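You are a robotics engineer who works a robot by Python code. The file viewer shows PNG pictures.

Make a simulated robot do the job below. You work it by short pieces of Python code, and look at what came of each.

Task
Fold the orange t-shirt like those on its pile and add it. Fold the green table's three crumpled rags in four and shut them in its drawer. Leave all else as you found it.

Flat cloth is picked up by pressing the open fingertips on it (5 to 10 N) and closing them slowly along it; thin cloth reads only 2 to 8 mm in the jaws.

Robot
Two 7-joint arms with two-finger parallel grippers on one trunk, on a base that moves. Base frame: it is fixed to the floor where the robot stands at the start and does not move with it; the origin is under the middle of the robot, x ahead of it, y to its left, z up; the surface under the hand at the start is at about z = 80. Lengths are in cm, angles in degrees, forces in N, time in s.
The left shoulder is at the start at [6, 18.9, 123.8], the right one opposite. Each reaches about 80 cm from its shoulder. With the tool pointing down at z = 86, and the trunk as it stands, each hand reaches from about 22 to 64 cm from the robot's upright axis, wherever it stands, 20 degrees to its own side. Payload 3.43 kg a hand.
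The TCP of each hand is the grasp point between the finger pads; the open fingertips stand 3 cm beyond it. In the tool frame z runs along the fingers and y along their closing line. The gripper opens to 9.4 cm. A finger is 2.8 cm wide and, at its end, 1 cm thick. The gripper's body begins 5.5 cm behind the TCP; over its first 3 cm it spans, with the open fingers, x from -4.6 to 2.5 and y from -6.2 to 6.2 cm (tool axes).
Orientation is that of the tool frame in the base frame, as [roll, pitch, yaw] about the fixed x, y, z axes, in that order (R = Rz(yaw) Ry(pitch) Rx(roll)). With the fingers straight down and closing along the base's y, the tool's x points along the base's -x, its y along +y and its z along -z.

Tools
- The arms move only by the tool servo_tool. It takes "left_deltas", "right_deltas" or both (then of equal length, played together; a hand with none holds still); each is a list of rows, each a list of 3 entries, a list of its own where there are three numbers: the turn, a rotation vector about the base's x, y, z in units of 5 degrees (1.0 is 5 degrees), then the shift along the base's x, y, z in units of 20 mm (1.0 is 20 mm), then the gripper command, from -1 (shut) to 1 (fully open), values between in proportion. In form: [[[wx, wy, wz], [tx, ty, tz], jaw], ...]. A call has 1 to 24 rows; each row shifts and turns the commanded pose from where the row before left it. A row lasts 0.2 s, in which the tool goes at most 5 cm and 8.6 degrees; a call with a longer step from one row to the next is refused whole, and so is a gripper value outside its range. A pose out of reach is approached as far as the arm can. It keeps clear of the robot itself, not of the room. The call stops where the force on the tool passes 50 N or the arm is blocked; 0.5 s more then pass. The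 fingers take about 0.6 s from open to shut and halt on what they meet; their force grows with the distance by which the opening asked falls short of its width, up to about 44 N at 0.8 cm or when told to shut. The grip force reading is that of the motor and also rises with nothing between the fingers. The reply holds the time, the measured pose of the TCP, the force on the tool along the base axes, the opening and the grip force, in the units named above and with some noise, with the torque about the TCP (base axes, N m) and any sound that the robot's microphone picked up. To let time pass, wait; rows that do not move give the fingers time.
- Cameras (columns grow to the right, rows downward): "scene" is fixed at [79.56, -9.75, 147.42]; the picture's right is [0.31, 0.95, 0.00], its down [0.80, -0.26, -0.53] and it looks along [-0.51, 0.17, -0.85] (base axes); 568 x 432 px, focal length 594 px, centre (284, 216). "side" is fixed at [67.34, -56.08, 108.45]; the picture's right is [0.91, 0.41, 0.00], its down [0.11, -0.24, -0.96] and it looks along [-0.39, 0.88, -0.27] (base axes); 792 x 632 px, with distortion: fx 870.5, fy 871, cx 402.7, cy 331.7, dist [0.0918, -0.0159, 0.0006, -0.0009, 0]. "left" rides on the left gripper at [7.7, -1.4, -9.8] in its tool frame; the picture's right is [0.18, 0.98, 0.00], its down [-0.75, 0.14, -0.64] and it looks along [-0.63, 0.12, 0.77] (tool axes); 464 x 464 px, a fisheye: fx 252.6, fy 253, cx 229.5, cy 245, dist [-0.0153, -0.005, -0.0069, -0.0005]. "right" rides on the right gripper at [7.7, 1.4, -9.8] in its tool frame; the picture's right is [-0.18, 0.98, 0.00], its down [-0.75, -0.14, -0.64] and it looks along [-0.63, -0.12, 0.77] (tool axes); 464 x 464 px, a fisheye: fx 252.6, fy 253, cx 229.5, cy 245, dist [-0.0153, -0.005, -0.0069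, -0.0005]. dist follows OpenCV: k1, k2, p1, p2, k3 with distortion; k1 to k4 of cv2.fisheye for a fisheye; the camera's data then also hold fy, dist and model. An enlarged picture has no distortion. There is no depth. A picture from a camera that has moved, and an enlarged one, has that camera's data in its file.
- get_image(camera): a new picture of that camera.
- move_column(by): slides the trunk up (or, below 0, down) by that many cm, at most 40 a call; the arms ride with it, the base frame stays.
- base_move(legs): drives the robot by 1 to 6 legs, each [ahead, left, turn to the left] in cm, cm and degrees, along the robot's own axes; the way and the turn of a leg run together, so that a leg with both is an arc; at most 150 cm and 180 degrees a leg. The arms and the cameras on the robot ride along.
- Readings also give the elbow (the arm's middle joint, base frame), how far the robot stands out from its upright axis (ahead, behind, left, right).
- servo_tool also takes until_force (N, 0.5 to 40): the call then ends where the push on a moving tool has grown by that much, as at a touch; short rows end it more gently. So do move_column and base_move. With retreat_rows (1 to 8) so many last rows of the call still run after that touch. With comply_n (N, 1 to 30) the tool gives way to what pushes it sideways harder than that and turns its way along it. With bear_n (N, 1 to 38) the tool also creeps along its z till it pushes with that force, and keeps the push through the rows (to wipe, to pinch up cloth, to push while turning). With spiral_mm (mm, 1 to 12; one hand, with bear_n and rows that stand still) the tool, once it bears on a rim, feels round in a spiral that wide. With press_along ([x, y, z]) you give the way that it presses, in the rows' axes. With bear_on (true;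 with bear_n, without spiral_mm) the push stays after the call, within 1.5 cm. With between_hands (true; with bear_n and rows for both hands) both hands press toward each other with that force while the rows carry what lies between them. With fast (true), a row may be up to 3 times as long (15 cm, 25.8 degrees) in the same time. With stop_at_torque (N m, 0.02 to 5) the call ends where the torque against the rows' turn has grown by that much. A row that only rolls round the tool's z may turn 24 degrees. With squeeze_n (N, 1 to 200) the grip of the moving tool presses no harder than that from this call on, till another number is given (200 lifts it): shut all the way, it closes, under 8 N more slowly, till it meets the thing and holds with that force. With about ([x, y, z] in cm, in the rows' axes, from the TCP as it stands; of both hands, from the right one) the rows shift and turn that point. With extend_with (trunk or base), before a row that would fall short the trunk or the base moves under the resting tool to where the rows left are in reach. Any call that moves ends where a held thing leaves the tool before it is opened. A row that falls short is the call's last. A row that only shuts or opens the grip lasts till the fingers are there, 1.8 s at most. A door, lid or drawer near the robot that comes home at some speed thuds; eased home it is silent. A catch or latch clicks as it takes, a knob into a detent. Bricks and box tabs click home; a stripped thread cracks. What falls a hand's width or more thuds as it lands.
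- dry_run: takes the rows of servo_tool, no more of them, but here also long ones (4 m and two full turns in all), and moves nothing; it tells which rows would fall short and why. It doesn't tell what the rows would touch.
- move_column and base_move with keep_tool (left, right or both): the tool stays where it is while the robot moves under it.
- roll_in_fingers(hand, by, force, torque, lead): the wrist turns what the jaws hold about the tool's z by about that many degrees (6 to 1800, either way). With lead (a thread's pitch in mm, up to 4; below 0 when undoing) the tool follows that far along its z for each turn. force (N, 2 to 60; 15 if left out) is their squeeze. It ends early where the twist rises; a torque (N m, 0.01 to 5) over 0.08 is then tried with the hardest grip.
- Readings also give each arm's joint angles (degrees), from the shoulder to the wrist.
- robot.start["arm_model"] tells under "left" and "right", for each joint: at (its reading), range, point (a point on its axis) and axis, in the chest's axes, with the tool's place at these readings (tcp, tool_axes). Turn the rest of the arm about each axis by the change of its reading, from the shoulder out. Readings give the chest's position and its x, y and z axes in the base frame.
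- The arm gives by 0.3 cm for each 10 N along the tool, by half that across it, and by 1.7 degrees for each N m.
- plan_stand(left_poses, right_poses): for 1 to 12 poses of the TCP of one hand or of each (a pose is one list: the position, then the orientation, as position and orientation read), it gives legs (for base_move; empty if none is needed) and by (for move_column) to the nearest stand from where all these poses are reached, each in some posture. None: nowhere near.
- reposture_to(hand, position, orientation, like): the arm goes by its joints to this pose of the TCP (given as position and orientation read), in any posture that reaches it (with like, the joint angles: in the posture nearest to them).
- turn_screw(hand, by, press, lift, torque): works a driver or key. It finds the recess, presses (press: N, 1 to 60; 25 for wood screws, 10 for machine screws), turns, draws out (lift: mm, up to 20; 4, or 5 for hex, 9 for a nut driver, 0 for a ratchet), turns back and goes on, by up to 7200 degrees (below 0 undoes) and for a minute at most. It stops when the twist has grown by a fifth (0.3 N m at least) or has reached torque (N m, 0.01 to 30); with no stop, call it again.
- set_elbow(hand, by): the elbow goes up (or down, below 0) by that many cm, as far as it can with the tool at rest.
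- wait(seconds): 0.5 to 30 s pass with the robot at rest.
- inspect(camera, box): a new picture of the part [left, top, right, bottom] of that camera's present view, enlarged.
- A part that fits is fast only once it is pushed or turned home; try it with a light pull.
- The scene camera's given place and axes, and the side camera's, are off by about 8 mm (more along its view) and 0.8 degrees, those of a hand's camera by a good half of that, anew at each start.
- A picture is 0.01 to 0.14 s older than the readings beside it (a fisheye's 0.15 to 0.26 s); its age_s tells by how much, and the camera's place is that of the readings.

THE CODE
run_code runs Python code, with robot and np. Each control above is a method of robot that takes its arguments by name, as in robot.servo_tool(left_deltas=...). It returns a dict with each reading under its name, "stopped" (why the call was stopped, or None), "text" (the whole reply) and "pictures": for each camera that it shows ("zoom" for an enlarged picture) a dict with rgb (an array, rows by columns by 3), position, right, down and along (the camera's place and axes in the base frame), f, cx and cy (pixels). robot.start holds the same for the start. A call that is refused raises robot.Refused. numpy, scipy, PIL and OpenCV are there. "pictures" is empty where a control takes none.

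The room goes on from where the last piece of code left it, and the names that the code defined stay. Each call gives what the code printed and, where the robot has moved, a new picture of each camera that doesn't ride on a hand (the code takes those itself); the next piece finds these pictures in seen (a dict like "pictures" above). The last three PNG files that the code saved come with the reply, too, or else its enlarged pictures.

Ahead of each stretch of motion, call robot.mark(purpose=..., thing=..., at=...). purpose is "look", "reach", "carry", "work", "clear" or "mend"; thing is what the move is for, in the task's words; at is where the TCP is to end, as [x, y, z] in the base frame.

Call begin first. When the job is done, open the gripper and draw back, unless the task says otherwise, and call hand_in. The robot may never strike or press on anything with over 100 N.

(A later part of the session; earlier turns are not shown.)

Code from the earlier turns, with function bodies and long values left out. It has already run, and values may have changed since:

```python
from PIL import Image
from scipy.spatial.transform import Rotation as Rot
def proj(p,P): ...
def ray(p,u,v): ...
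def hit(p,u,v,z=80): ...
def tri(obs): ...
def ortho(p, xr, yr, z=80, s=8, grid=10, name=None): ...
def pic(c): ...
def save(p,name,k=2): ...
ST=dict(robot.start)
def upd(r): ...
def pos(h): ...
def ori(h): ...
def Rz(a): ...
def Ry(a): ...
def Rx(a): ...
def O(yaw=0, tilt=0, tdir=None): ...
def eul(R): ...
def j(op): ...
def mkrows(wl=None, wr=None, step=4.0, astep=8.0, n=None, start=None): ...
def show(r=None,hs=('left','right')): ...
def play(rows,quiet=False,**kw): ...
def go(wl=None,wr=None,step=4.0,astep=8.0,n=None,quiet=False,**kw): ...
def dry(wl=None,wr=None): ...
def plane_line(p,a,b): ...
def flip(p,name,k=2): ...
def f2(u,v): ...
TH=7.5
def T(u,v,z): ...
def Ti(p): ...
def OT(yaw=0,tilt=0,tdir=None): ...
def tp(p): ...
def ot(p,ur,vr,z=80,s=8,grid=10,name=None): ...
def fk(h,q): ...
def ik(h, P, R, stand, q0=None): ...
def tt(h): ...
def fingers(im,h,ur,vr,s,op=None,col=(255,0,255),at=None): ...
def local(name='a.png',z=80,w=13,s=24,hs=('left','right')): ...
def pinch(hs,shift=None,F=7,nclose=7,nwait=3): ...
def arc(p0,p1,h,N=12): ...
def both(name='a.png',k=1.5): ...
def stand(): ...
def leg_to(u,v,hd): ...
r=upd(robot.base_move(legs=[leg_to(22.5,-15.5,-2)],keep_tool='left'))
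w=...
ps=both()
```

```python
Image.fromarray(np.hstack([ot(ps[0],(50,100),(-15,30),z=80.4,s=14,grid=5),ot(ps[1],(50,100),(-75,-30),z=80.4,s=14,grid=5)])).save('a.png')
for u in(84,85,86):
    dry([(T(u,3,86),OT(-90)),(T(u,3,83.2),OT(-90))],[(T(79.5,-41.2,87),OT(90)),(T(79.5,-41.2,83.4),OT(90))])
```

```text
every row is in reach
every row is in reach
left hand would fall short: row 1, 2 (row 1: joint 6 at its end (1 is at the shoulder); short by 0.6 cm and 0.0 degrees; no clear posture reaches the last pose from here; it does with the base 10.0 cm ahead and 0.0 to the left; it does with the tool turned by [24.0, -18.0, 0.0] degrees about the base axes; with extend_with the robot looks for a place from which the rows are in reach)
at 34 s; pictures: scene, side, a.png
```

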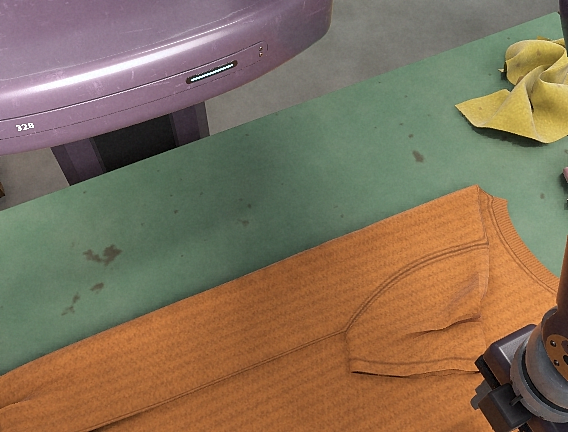

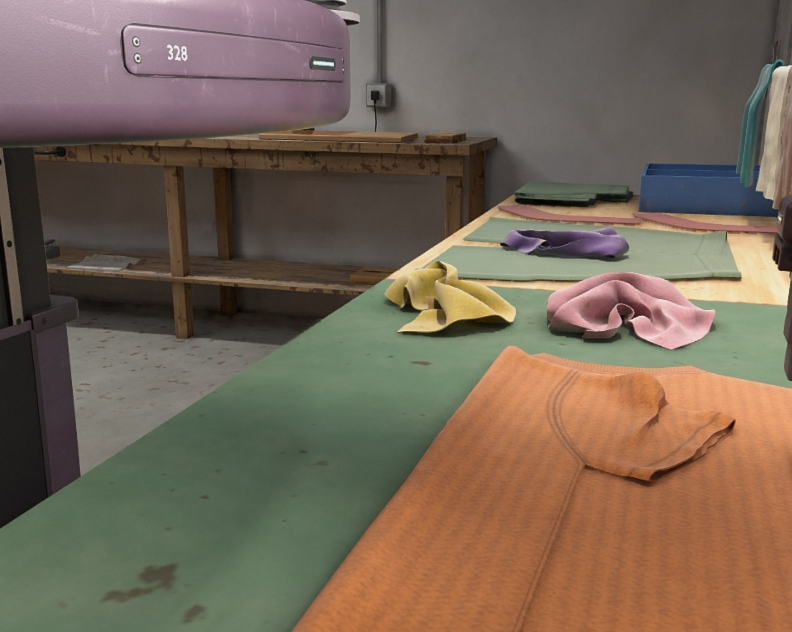

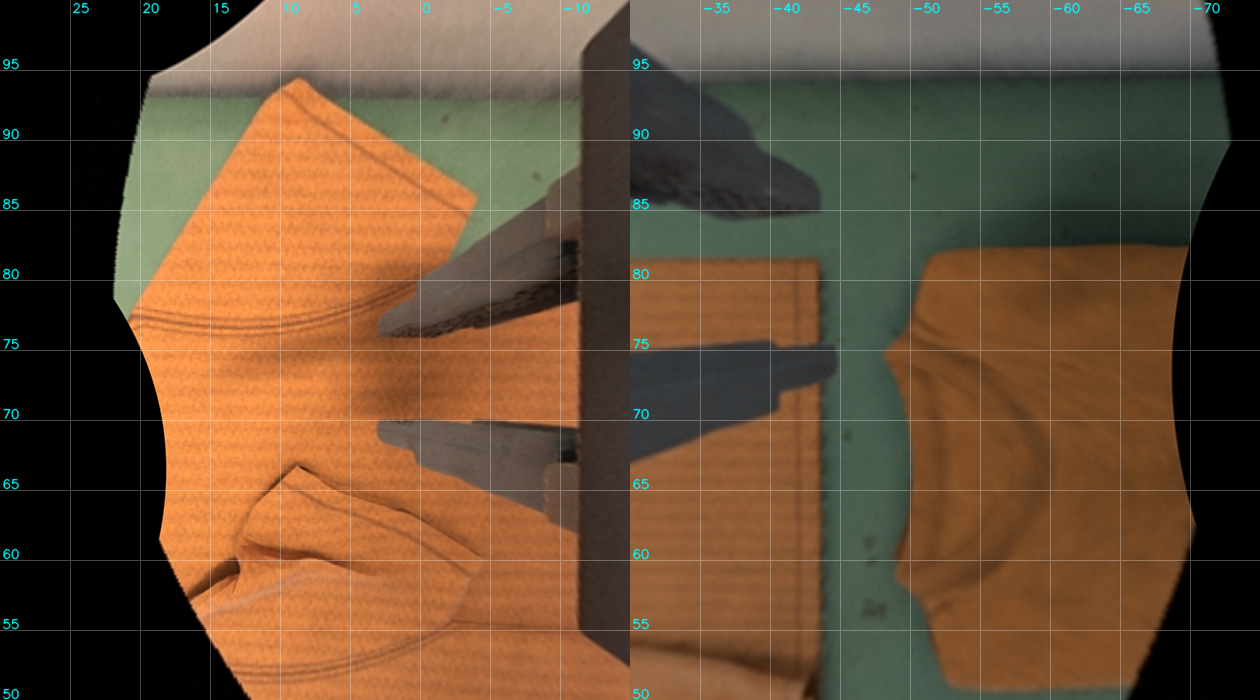

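```python
robot.mark(purpose='reach',thing='orange t-shirt, far sleeve and far hem corner',at=T(84.8,3.5,83.4).tolist())
go([(T(83,3.7,87.5),OT(-90)),(T(84.8,3.5,84),OT(-90))],[(T(78.4,-41.6,88),OT(90)),(T(78.4,-41.4,84.2),OT(90))],n=[5,3])
local('b.png',z=80.4)
r=pinch(('left','right'),{'left':T(-1.5,0,0),'right':T(-1.5,0,0)})
ps=both()
```

```text
left [83.6 14.6 84. ] [180.   0.  98.] F [-0.3, -0.1, 0.5] op 3.81 g 0.1
right [ 83.3 -30.8  84.2] [180.  -0. -82.] F [0.0, -0.2, -0.1] op 3.85 g 0.1
stopped: None | t 36.8 base [24.49, -12.46, 5.6] chest z 123.75
left [82.2 14.4 83.5] [179.   0.  98.] F [1.5, -0.1, 6.5] op 0.33 g 44.6
right [ 82.  -31.   83.8] [-180.   -0.  -82.] F [1.9, 0.0, 7.2] op 0.55 g 6.9
stopped: None | t 39.4 base [24.49, -12.46, 5.6] chest z 123.77
at 39 s; pictures: scene, side, b.png, a.png
```

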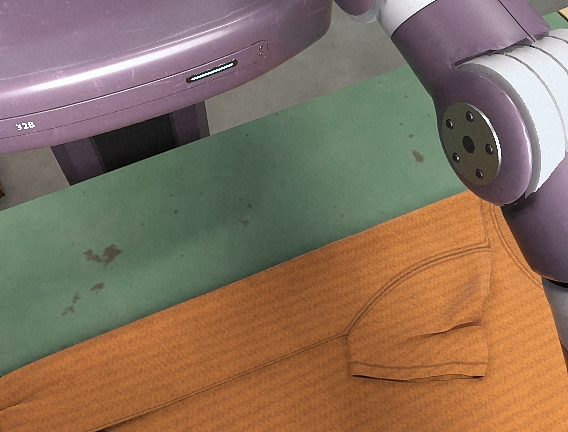

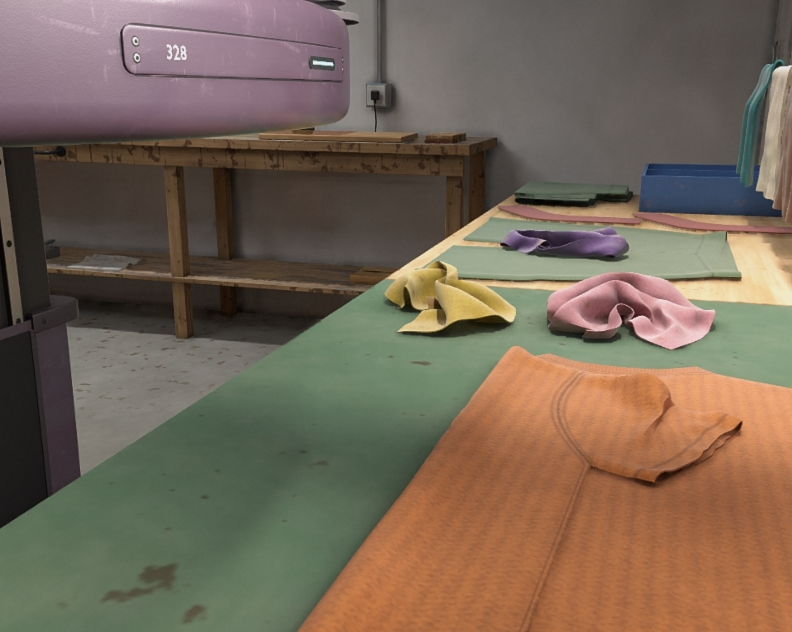

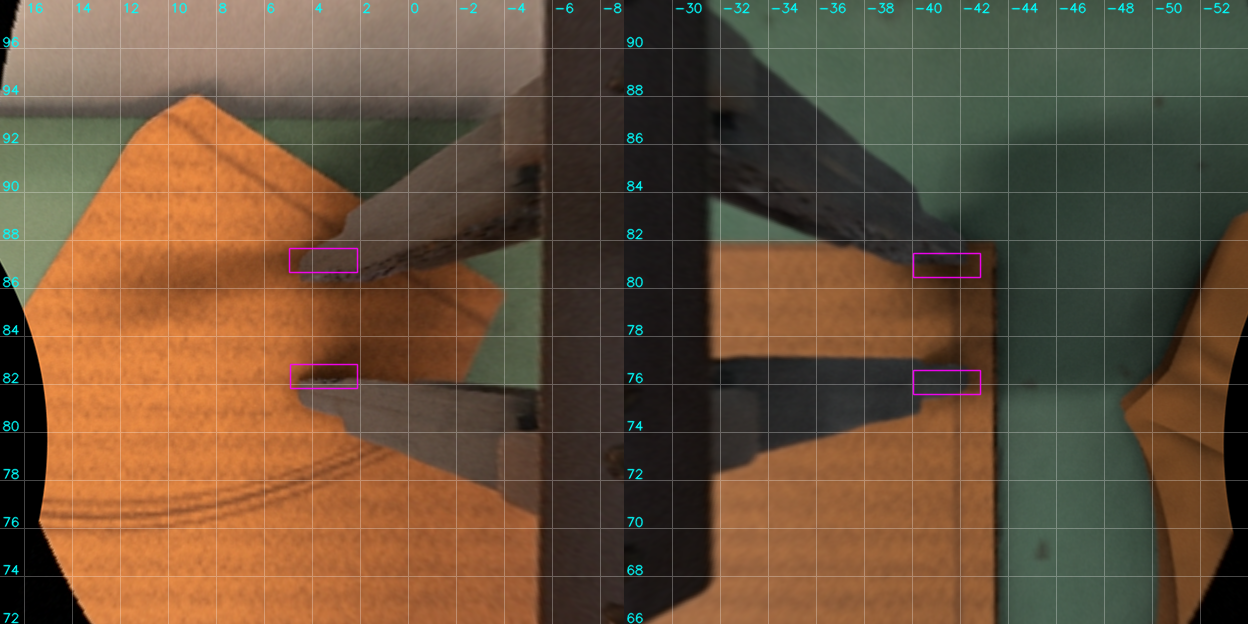

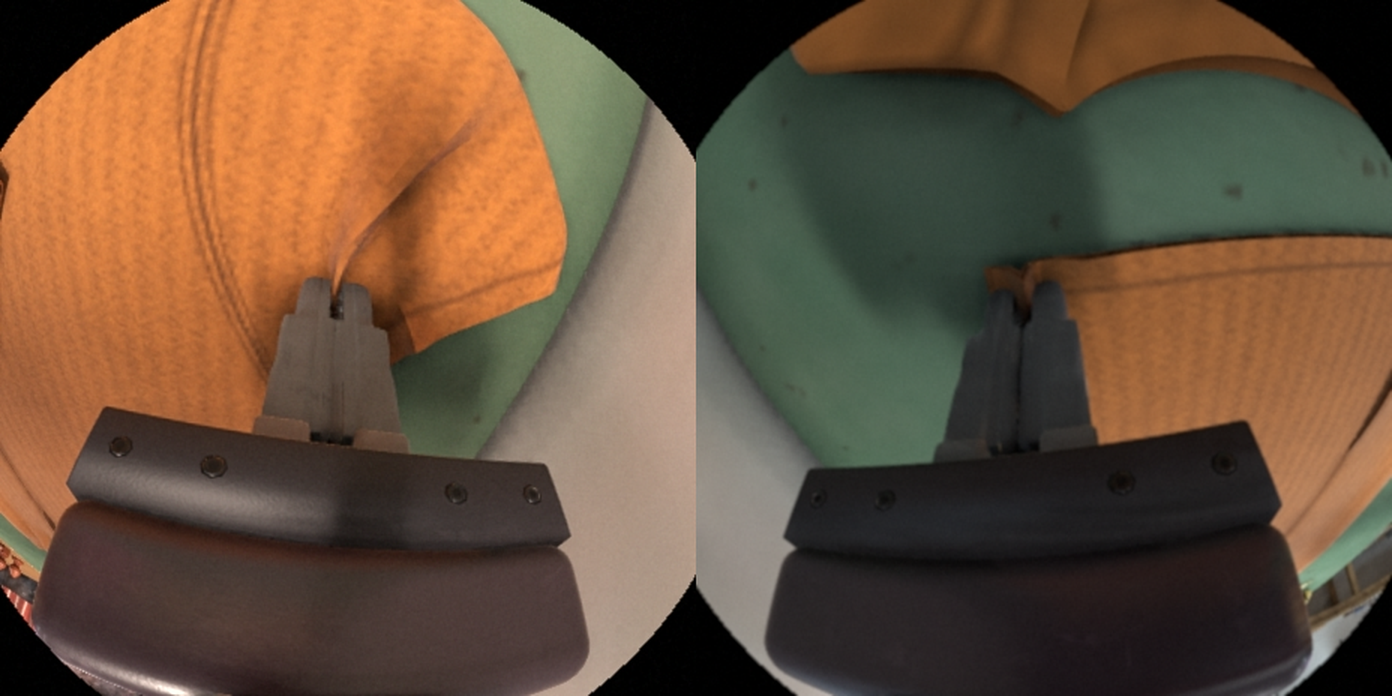

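```python
def tip(h): return pos(h)+ori(h).apply([0,0,3])
def tcp_of(P,R): return np.asarray(P)-R.apply([0,0,3])
def foldw(h,end,hgt,R1,N=12,r0=0.25):
    R0=ori(h); rv=(R1*R0.inv()).as_rotvec(); w=[]
    for k,P in enumerate(arc(tip(h),end,hgt,N)):
        s=np.clip(((k+1)/N-r0)/(1-r0),0,1); R=Rot.from_rotvec(rv*s)*R0
        w.append((tcp_of(P,R),R))
    return w
wl=foldw('left',T(62.4,3.5,82.7),8.3,OT(-90,35,0),r0=0.05); wr=foldw('right',T(68,-41.4,82.2),3.8,OT(90,35,0),r0=0.05)
dry(wl,wr)
robot.mark(purpose='work',thing='orange t-shirt: fold the far side in',at=wl[-1][0].tolist())
go(wl,wr)
ps=both()
```

```text
right hand would fall short: row 9, 10, 11, 12 (row 9: joint 3 at its end (1 is at the shoulder); short by 0.8 cm and 2.0 degrees; another posture of the arm reaches the last pose; with extend_with the robot looks for a place from which the rows are in reach)
left [63.1 11.8 90.5] [155.  -0.  97.] F [-0.3, -0.1, -0.1] op 0.33 g 43.9
right [ 73.4 -32.1  87.4] [-156.   -0.  -82.] F [0.3, -0.1, 0.3] op 0.52 g 6.8
stopped: None | t 42.4 base [24.49, -12.46, 5.6] chest z 123.49
at 42 s; pictures: scene, side, a.png
```

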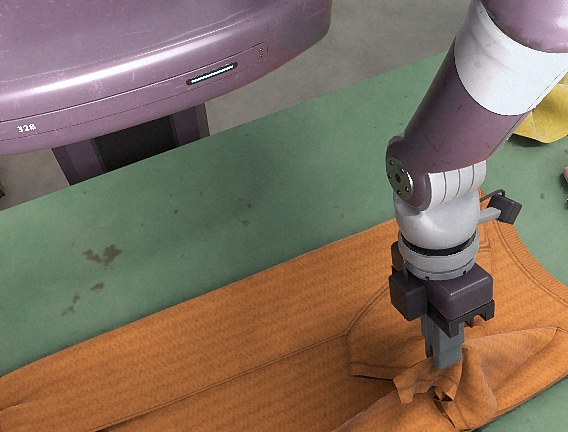

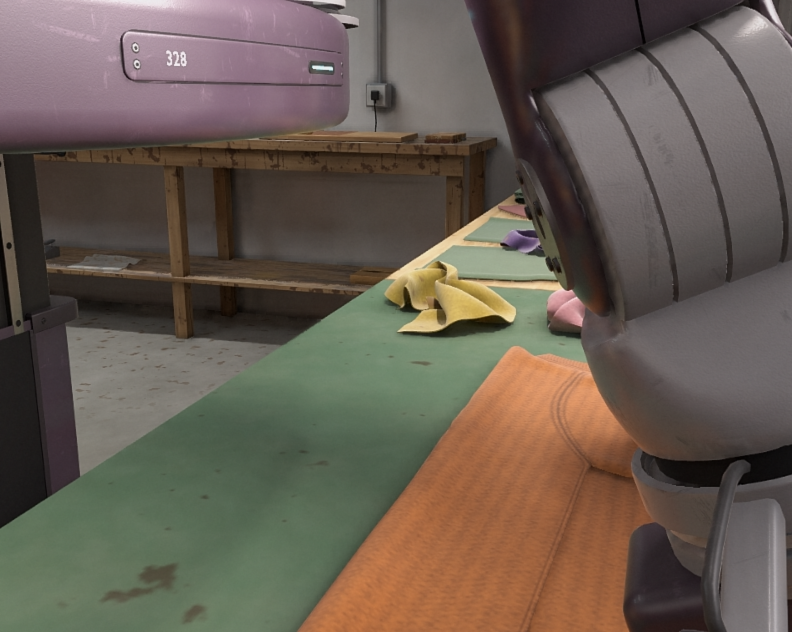

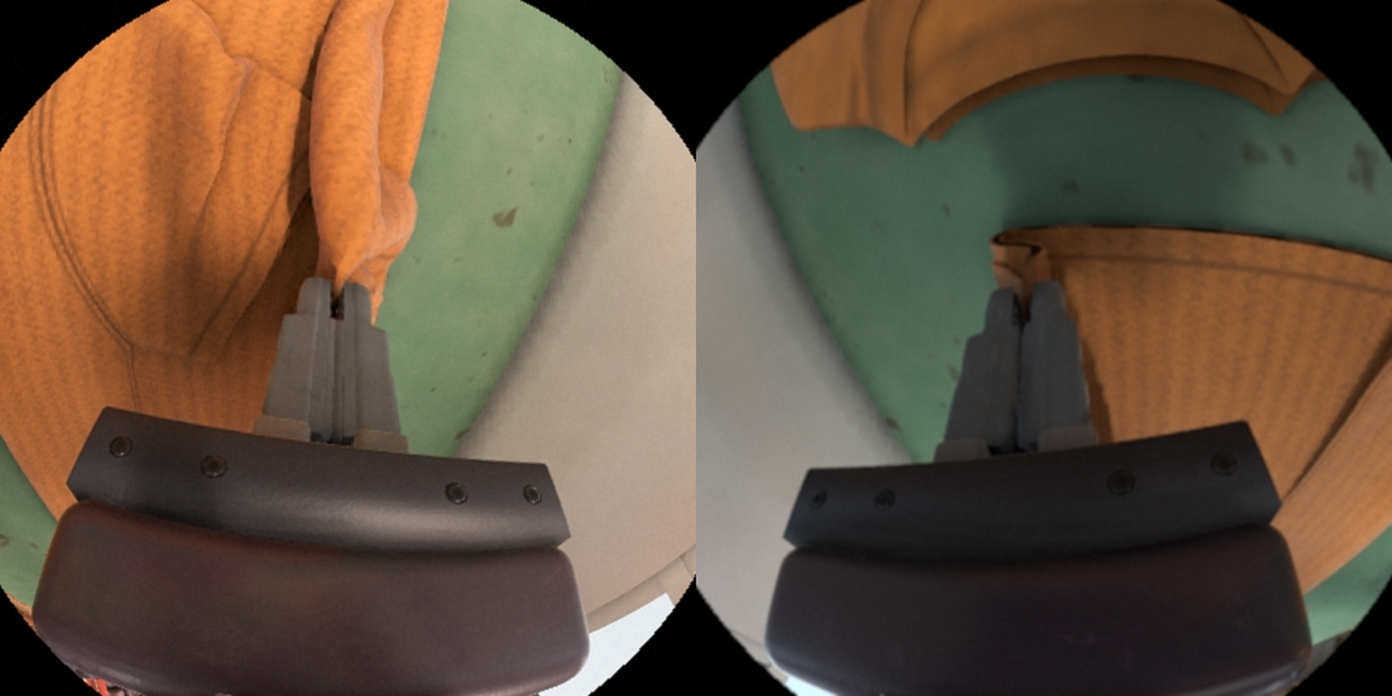

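```python
print(ST['right_joint angles'],ST['left_joint angles'])
def okrows(rows):
    N=len(next(iter(rows.values())))
    if N>24:
        k=int(np.ceil(N/24)); rr={}
        for h,v in rows.items():
            rr[h]=[]
            for i in range(0,N,k):
                g=v[i:i+k]; R=Rot.identity()
                for x in g: R=Rot.from_rotvec(np.radians(np.array(x[0])*5))*R
                rr[h].append([(np.degrees(R.as_rotvec())/5).tolist(),np.sum([x[1] for x in g],0).tolist(),g[-1][2]])
        rows=rr
    r=robot.dry_run(**{h+'_deltas':v for h,v in rows.items()})
    if 'every row is in reach' not in r['text']: print(r['text']); return False
    return True
def gos(wl=None,wr=None,step=4.0,astep=8.0,n=None,quiet=False,**kw):
    rows=mkrows(wl,wr,step,astep,n)
    if not okrows(rows): raise RuntimeError('out of reach; not moved')
    r=play(rows,quiet,**kw)
    for h,w in(('left',wl),('right',wr)):
        if w is not None and w[-1][0] is not None and np.linalg.norm(pos(h)-w[-1][0])>1 and not kw.get('until_force'): print('!!',h,'ended off by',np.round(pos(h)-w[-1][0],1),r['text'][:200])
    return r
RL=OT(-90,35,0); RR=OT(90,14,0)
gos([(tcp_of(T(63.4,3.5,85.5),OT(-90,30,0)),OT(-90,30,0)),(tcp_of(T(62.4,3.5,82.7),RL),RL)],[(tcp_of(T(68.7,-41.4,83.6),OT(90,19,0)),OT(90,19,0)),(tcp_of(T(68,-41.4,82.1),RR),RR)],n=[2,2])
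ps=both()
Image.fromarray(np.hstack([ot(ps[0],(40,85),(-15,30),z=81,s=14,grid=5),ot(ps[1],(40,85),(-60,-15),z=81,s=14,grid=5)])).save('b.png')
```

```text
[9.7, 18.4, 94.7, 41.3, 63.6, 5.2, -164.4] [2.8, 46.2, 24.8, 119.6, -0.5, -35.8, -90.4]
left [59.6 11.4 85.2] [145.   0.  98.] F [-0.6, -0.1, 0.2] op 0.33 g 44.2
right [ 72.1 -32.3  85. ] [-166.    0.  -82.] F [0.4, 0.0, 0.4] op 0.52 g 6.2
stopped: None | t 43.7 base [24.49, -12.46, 5.6] chest z 123.49
at 44 s; pictures: scene, side, a.png, b.png
```

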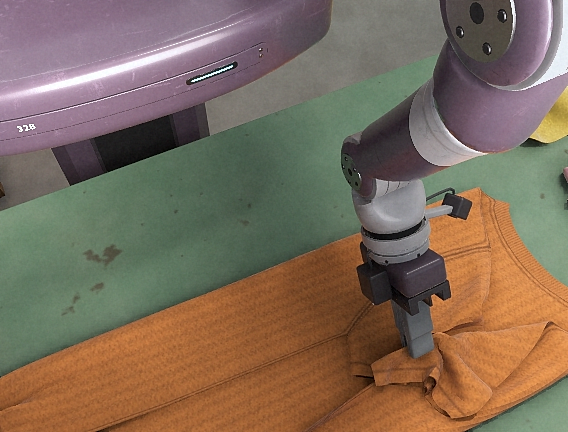

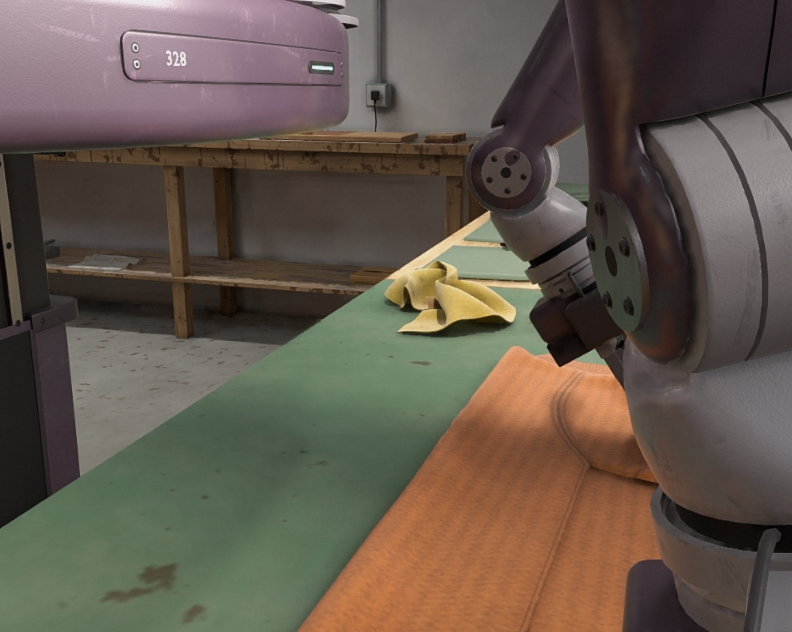

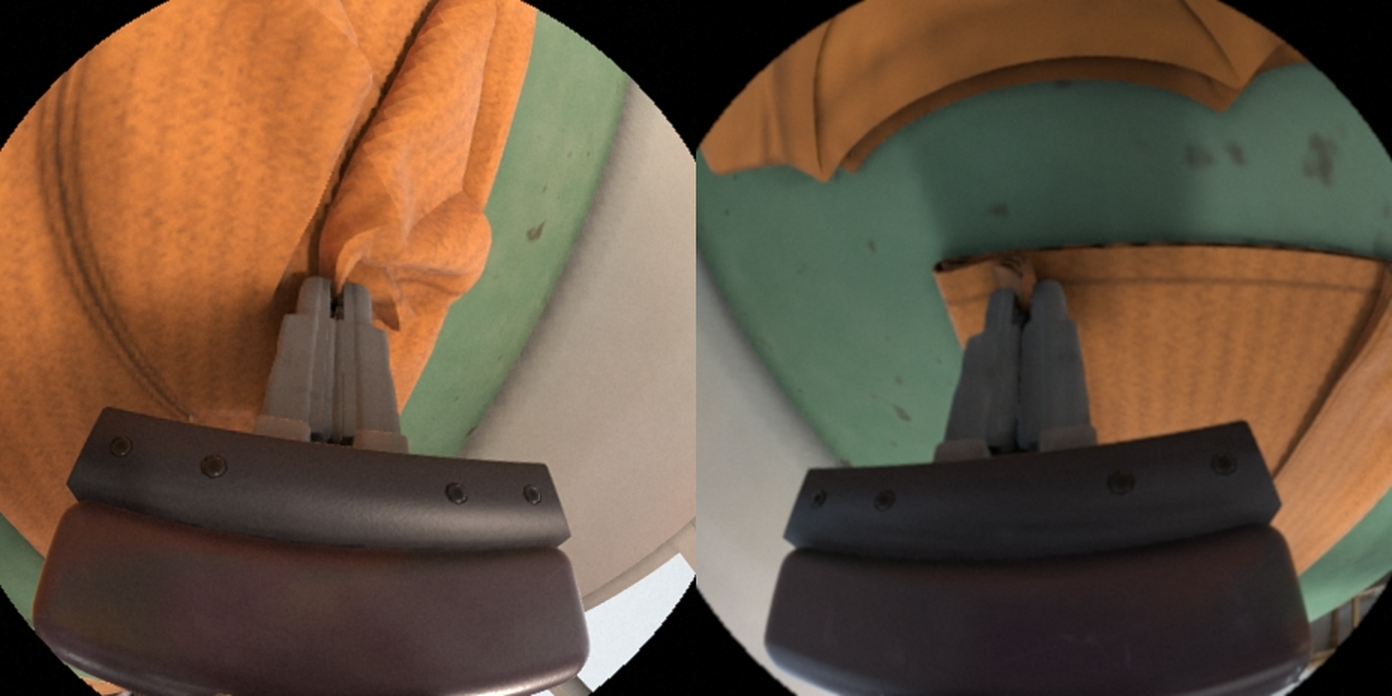

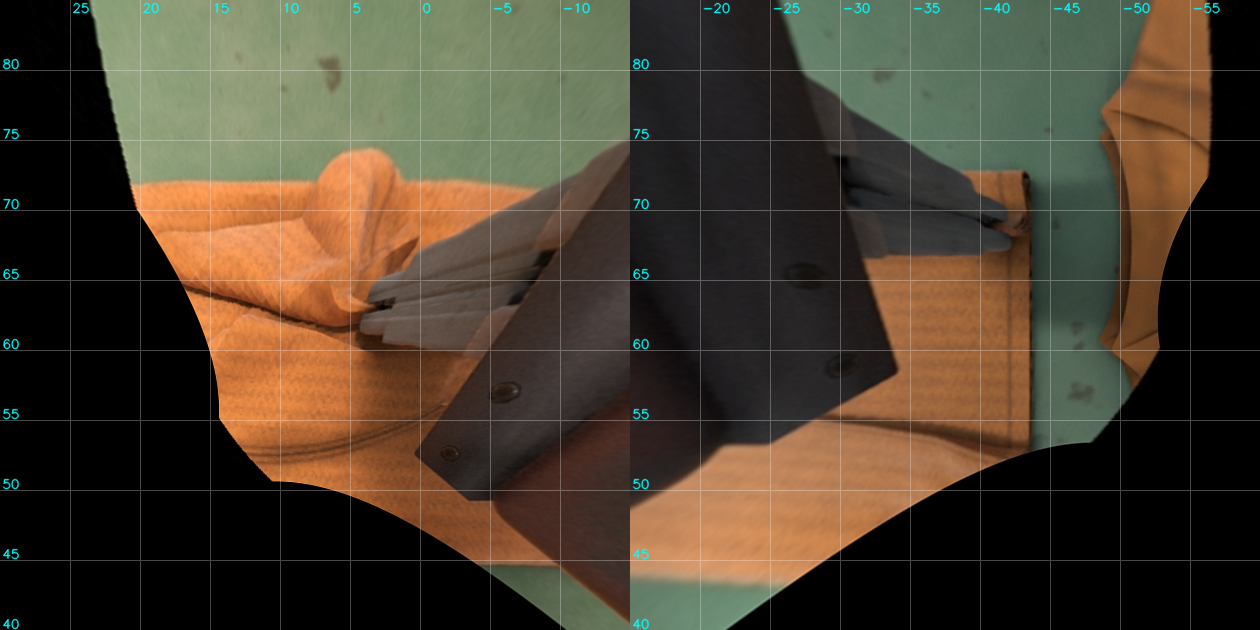

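```python
robot.mark(purpose='clear',thing='orange t-shirt',at=T(62,6,97).tolist())
pl,pr=pos('left'),pos('right')
gos([(pl+T(-1.0,0,1.0),None,j(3)),(pl+T(-2.5,0,5),OT(-90,25,0),j(3.8)),(T(62,6,97),OT(-90),j(3.8))],[(pr+T(-1.2,0,0.7),None,j(3)),(pr+T(-3,0,5),OT(90,5,0),j(3.8)),(T(64,-40,98),OT(90),j(3.8))],n=[4,2,4])
ps=both()
a=robot.inspect(camera='scene',box=[300,250,568,432])['pictures']['zoom']; save(a,'b.png',1.5)
print(ST['right_joint angles'])
```

```text
left [60.7 14.1 97. ] [180.   0.  97.] F [-0.5, 0.2, 0.3] op 3.81 g 0.0
right [ 68.6 -31.3  98.1] [-180.   -0.  -83.] F [-0.3, -0.2, -0.5] op 3.81 g 0.1
stopped: None | t 46.8 base [24.49, -12.46, 5.6] chest z 123.78
[6.3, 48.7, -6.0, 120.8, -0.7, 16.2, -97.6]
at 47 s; pictures: scene, side, a.png, b.png
```

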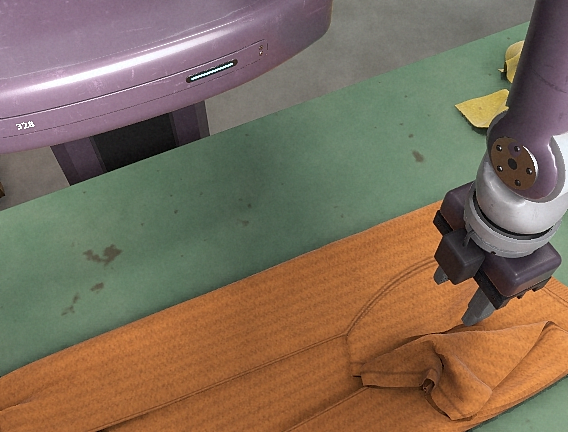

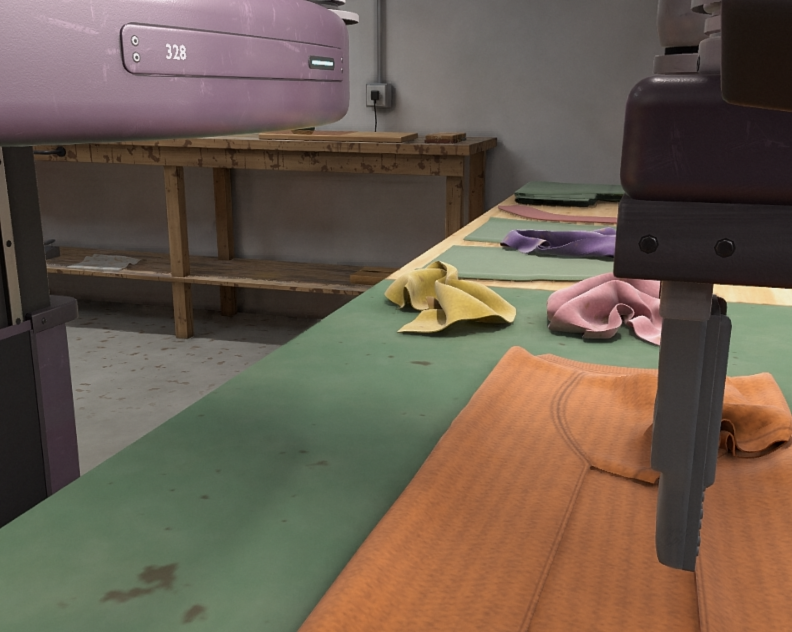

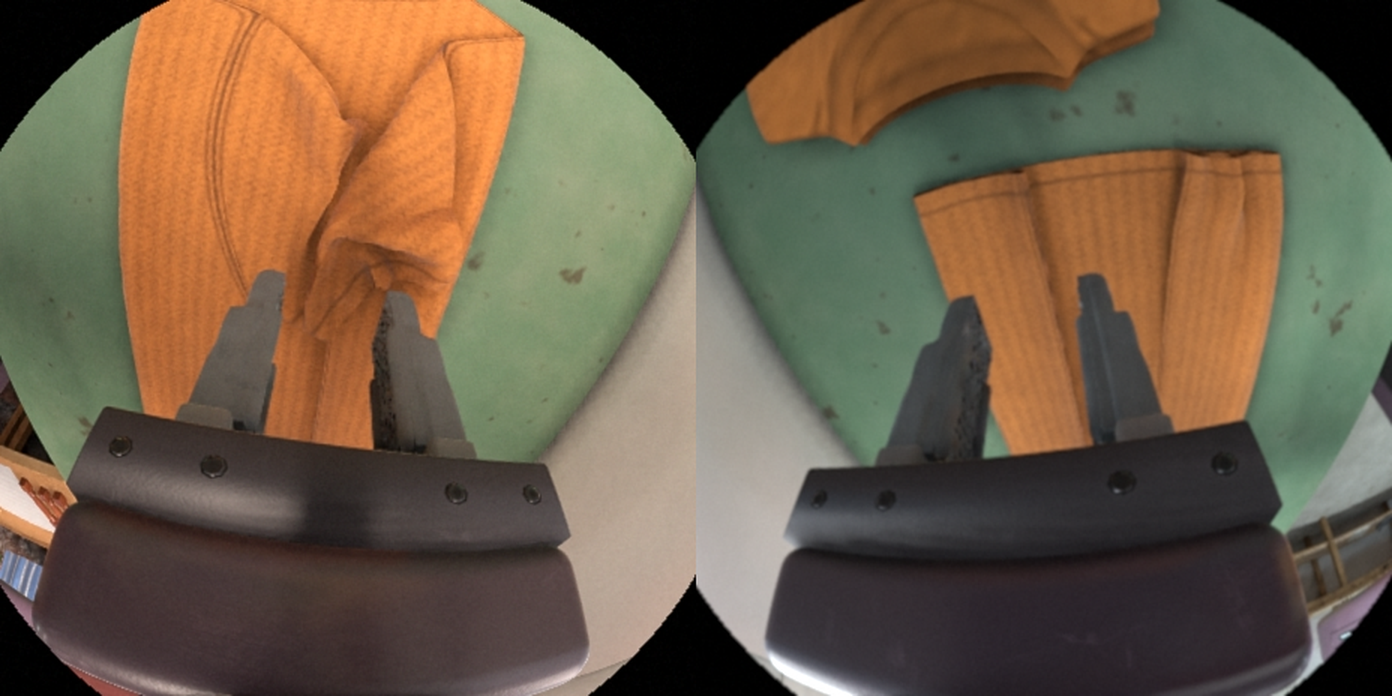

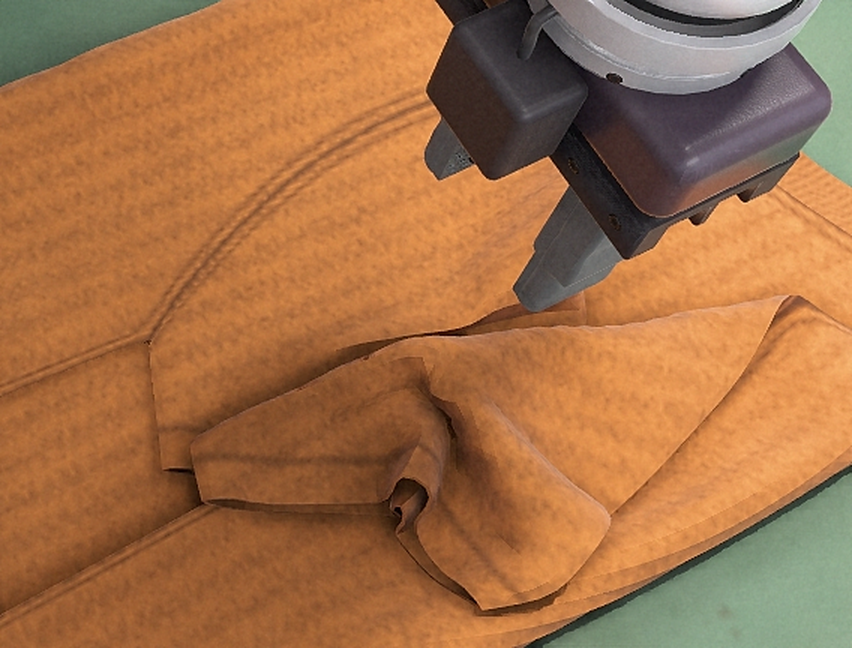

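```python
Za=robot.inspect(camera='scene',box=[340,300,520,432])['pictures']['zoom']; save(Za,'a.png',1.5)
Zb=robot.inspect(camera='left',box=[170,80,340,250])['pictures']['zoom']; save(Zb,'b.png',2)
Zc=robot.inspect(camera='side',box=[680,360,792,470])['pictures']['zoom']; save(Zc,'c.png',1)
print(Za['rgb'].shape,Zb['rgb'].shape,Zc['rgb'].shape)
```

```text
(432, 568, 3) (464, 464, 3) (632, 792, 3)
at 47 s; pictures: a.png, b.png, c.png
```

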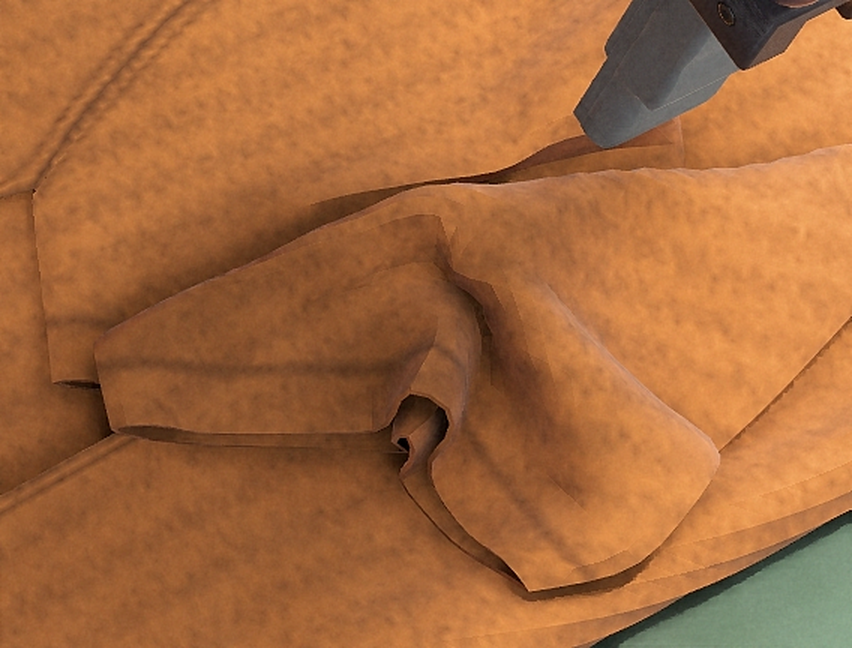

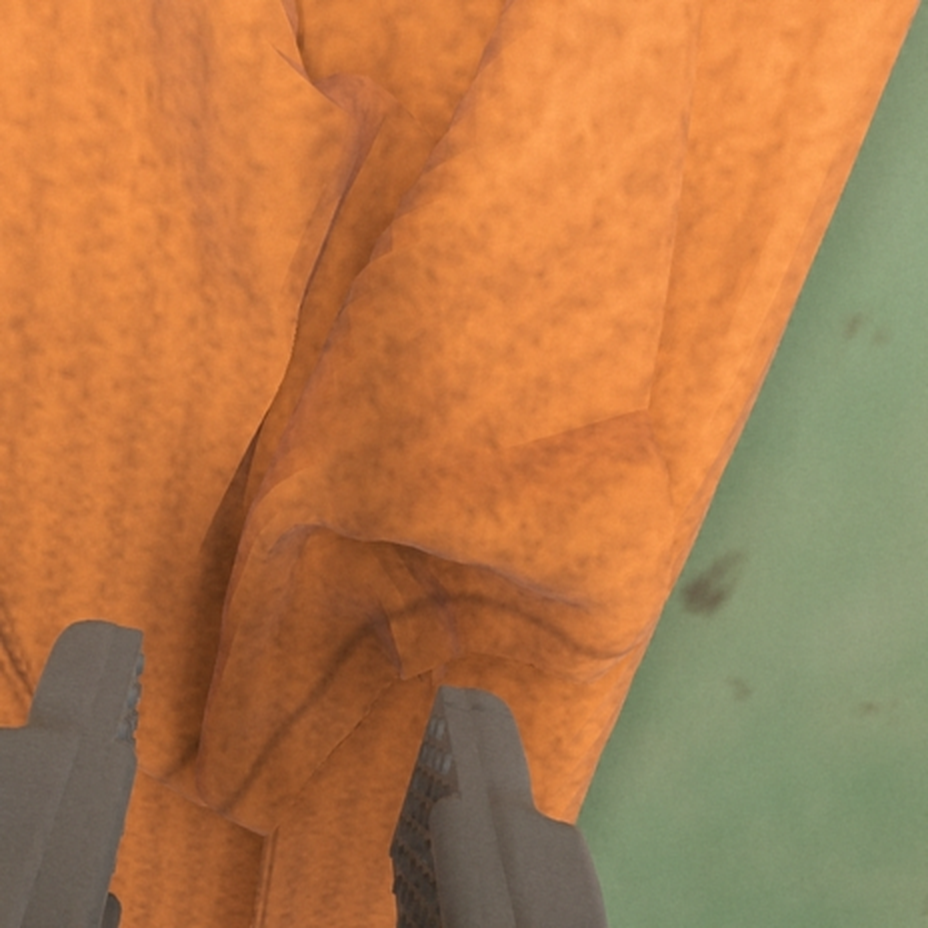

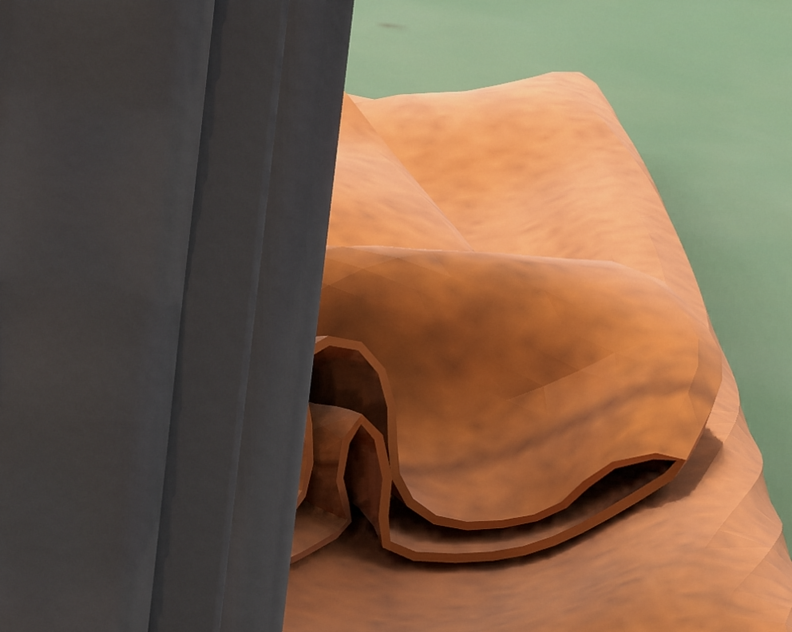

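```python
def trT(obs):
    X,e=tri(obs); return np.round(Ti(X),1),np.round(e,2)
print('tip',trT([(Za,527/1.5,592/1.5),(Zc,684,460)]),trT([(Za,527/1.5,592/1.5),(Zb,600/2,678/2)]))
print('pleat top',trT([(Za,418/1.5,395/1.5),(Zc,338,342)]),trT([(Za,418/1.5,395/1.5),(Zb,404/2,678/2)]))
print('hump end',trT([(Za,718/1.5,455/1.5),(Zc,660,275)]),trT([(Za,718/1.5,455/1.5),(Zb,668/2,480/2)]))
print('lower corner',trT([(Za,112/1.5,432/1.5),(Zb,272/2,833/2)]))
Image.fromarray(np.hstack([ot(Za,(55,78),(-8,16),z=83,s=28,grid=2),ot(Zb,(55,78),(-8,16),z=83,s=28,grid=2)])).save('a.png')
```

```text
tip (array([70.4,  2.8, 82.9]), array([1.08, 1.08])) (array([70.9,  2.5, 82.1]), array([0.6, 0.6]))
pleat top (array([65.9,  2.5, 84.1]), array([0.98, 0.98])) (array([65.9,  2.3, 83.3]), array([0.86, 0.86]))
hump end (array([70.2,  8. , 83.7]), array([0.7, 0.7])) (array([70.3,  7.8, 82.9]), array([0.63, 0.63]))
lower corner (array([63.5, -4. , 81.9]), array([0.67, 0.67]))
at 47 s; pictures: a.png
```

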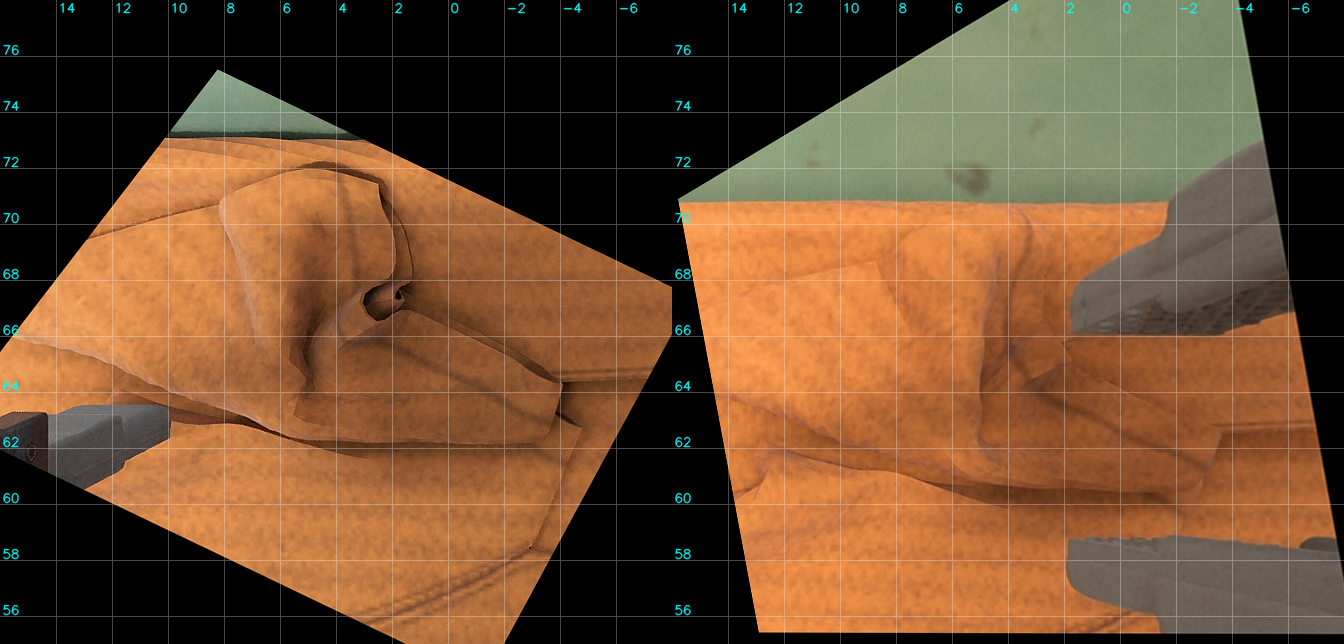

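```python
robot.mark(purpose='mend',thing='orange t-shirt: the far sleeve, folded back',at=T(68.4,4.2,84.8).tolist())
gos([(T(69.6,4.2,89),OT(-90),j(4.4)),(T(69.9,4.2,84.8),OT(-90),j(4.4)),(T(68.2,4.2,84.8),None,-1),(None,None,-1)],n=[3,3,6,2])
p=pic('left'); save(p,'a.png')
a=robot.inspect(camera='scene',box=[340,300,520,432])['pictures']['zoom']; save(a,'b.png',1.2)
```

```text
left [67.1 13.  84.8] [-180.    0.   98.] F [0.2, 0.4, 0.9] op 0.26 g 40.3
stopped: None | t 49.7 base [24.49, -12.46, 5.6] chest z 123.78
at 50 s; pictures: scene, side, a.png, b.png
```

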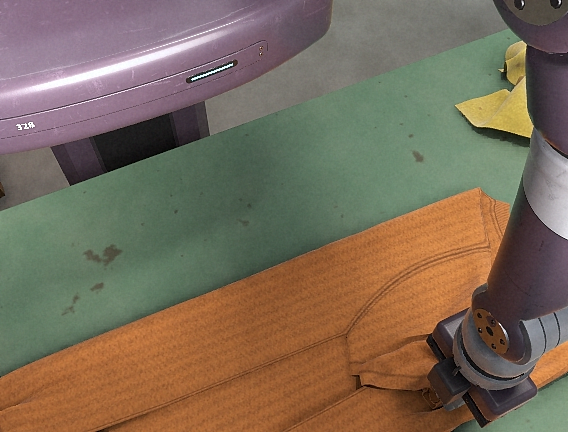

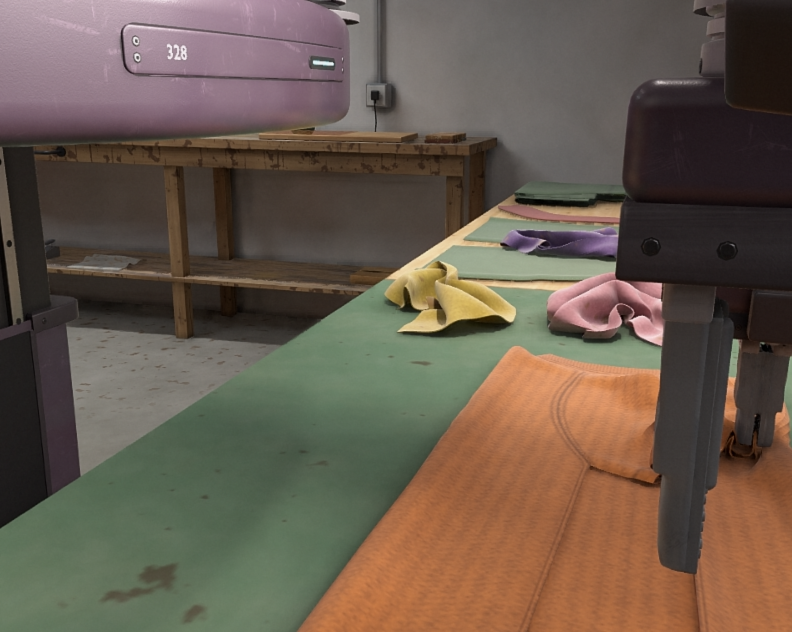

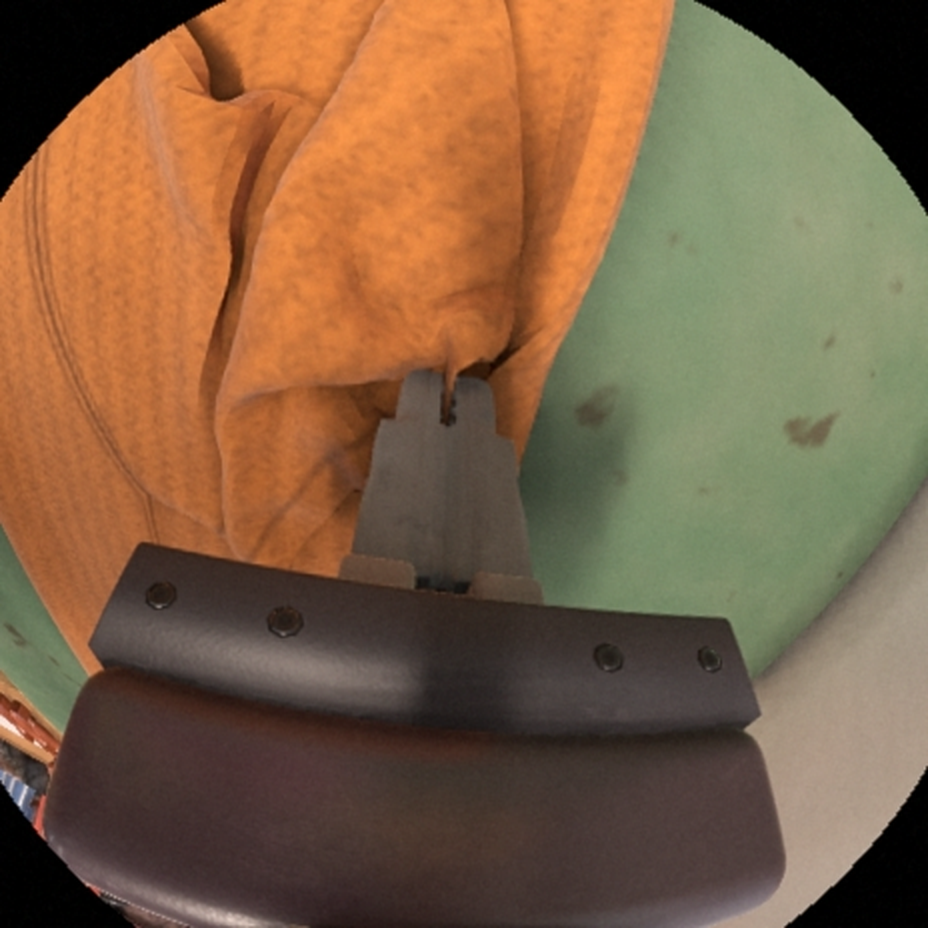

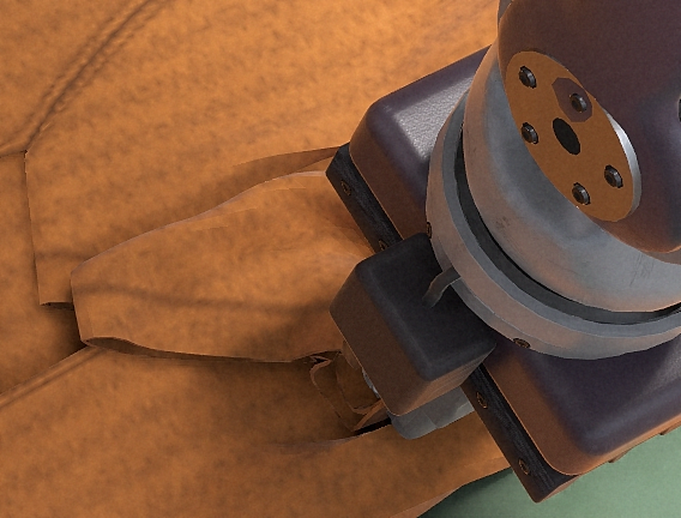

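```python
robot.mark(purpose='mend',thing='orange t-shirt: lay the far sleeve flat',at=T(53,9,86).tolist())
gos([(T(67.3,4.6,87.5),),(T(64.5,5.8,90),)],n=[2,2])
p=pic('left'); save(p,'a.png')
a=robot.inspect(camera='scene',box=[340,300,520,432])['pictures']['zoom']; save(a,'b.png',1.2)
a=robot.inspect(camera='side',box=[660,340,792,480])['pictures']['zoom']; save(a,'c.png',1)
```

```text
left [63.1 14.2 90. ] [-180.    0.   98.] F [-0.5, -0.1, 0.1] op 0.26 g 40.9
stopped: None | t 51.1 base [24.49, -12.46, 5.6] chest z 123.78
at 51 s; pictures: scene, side, a.png, b.png, c.png
```

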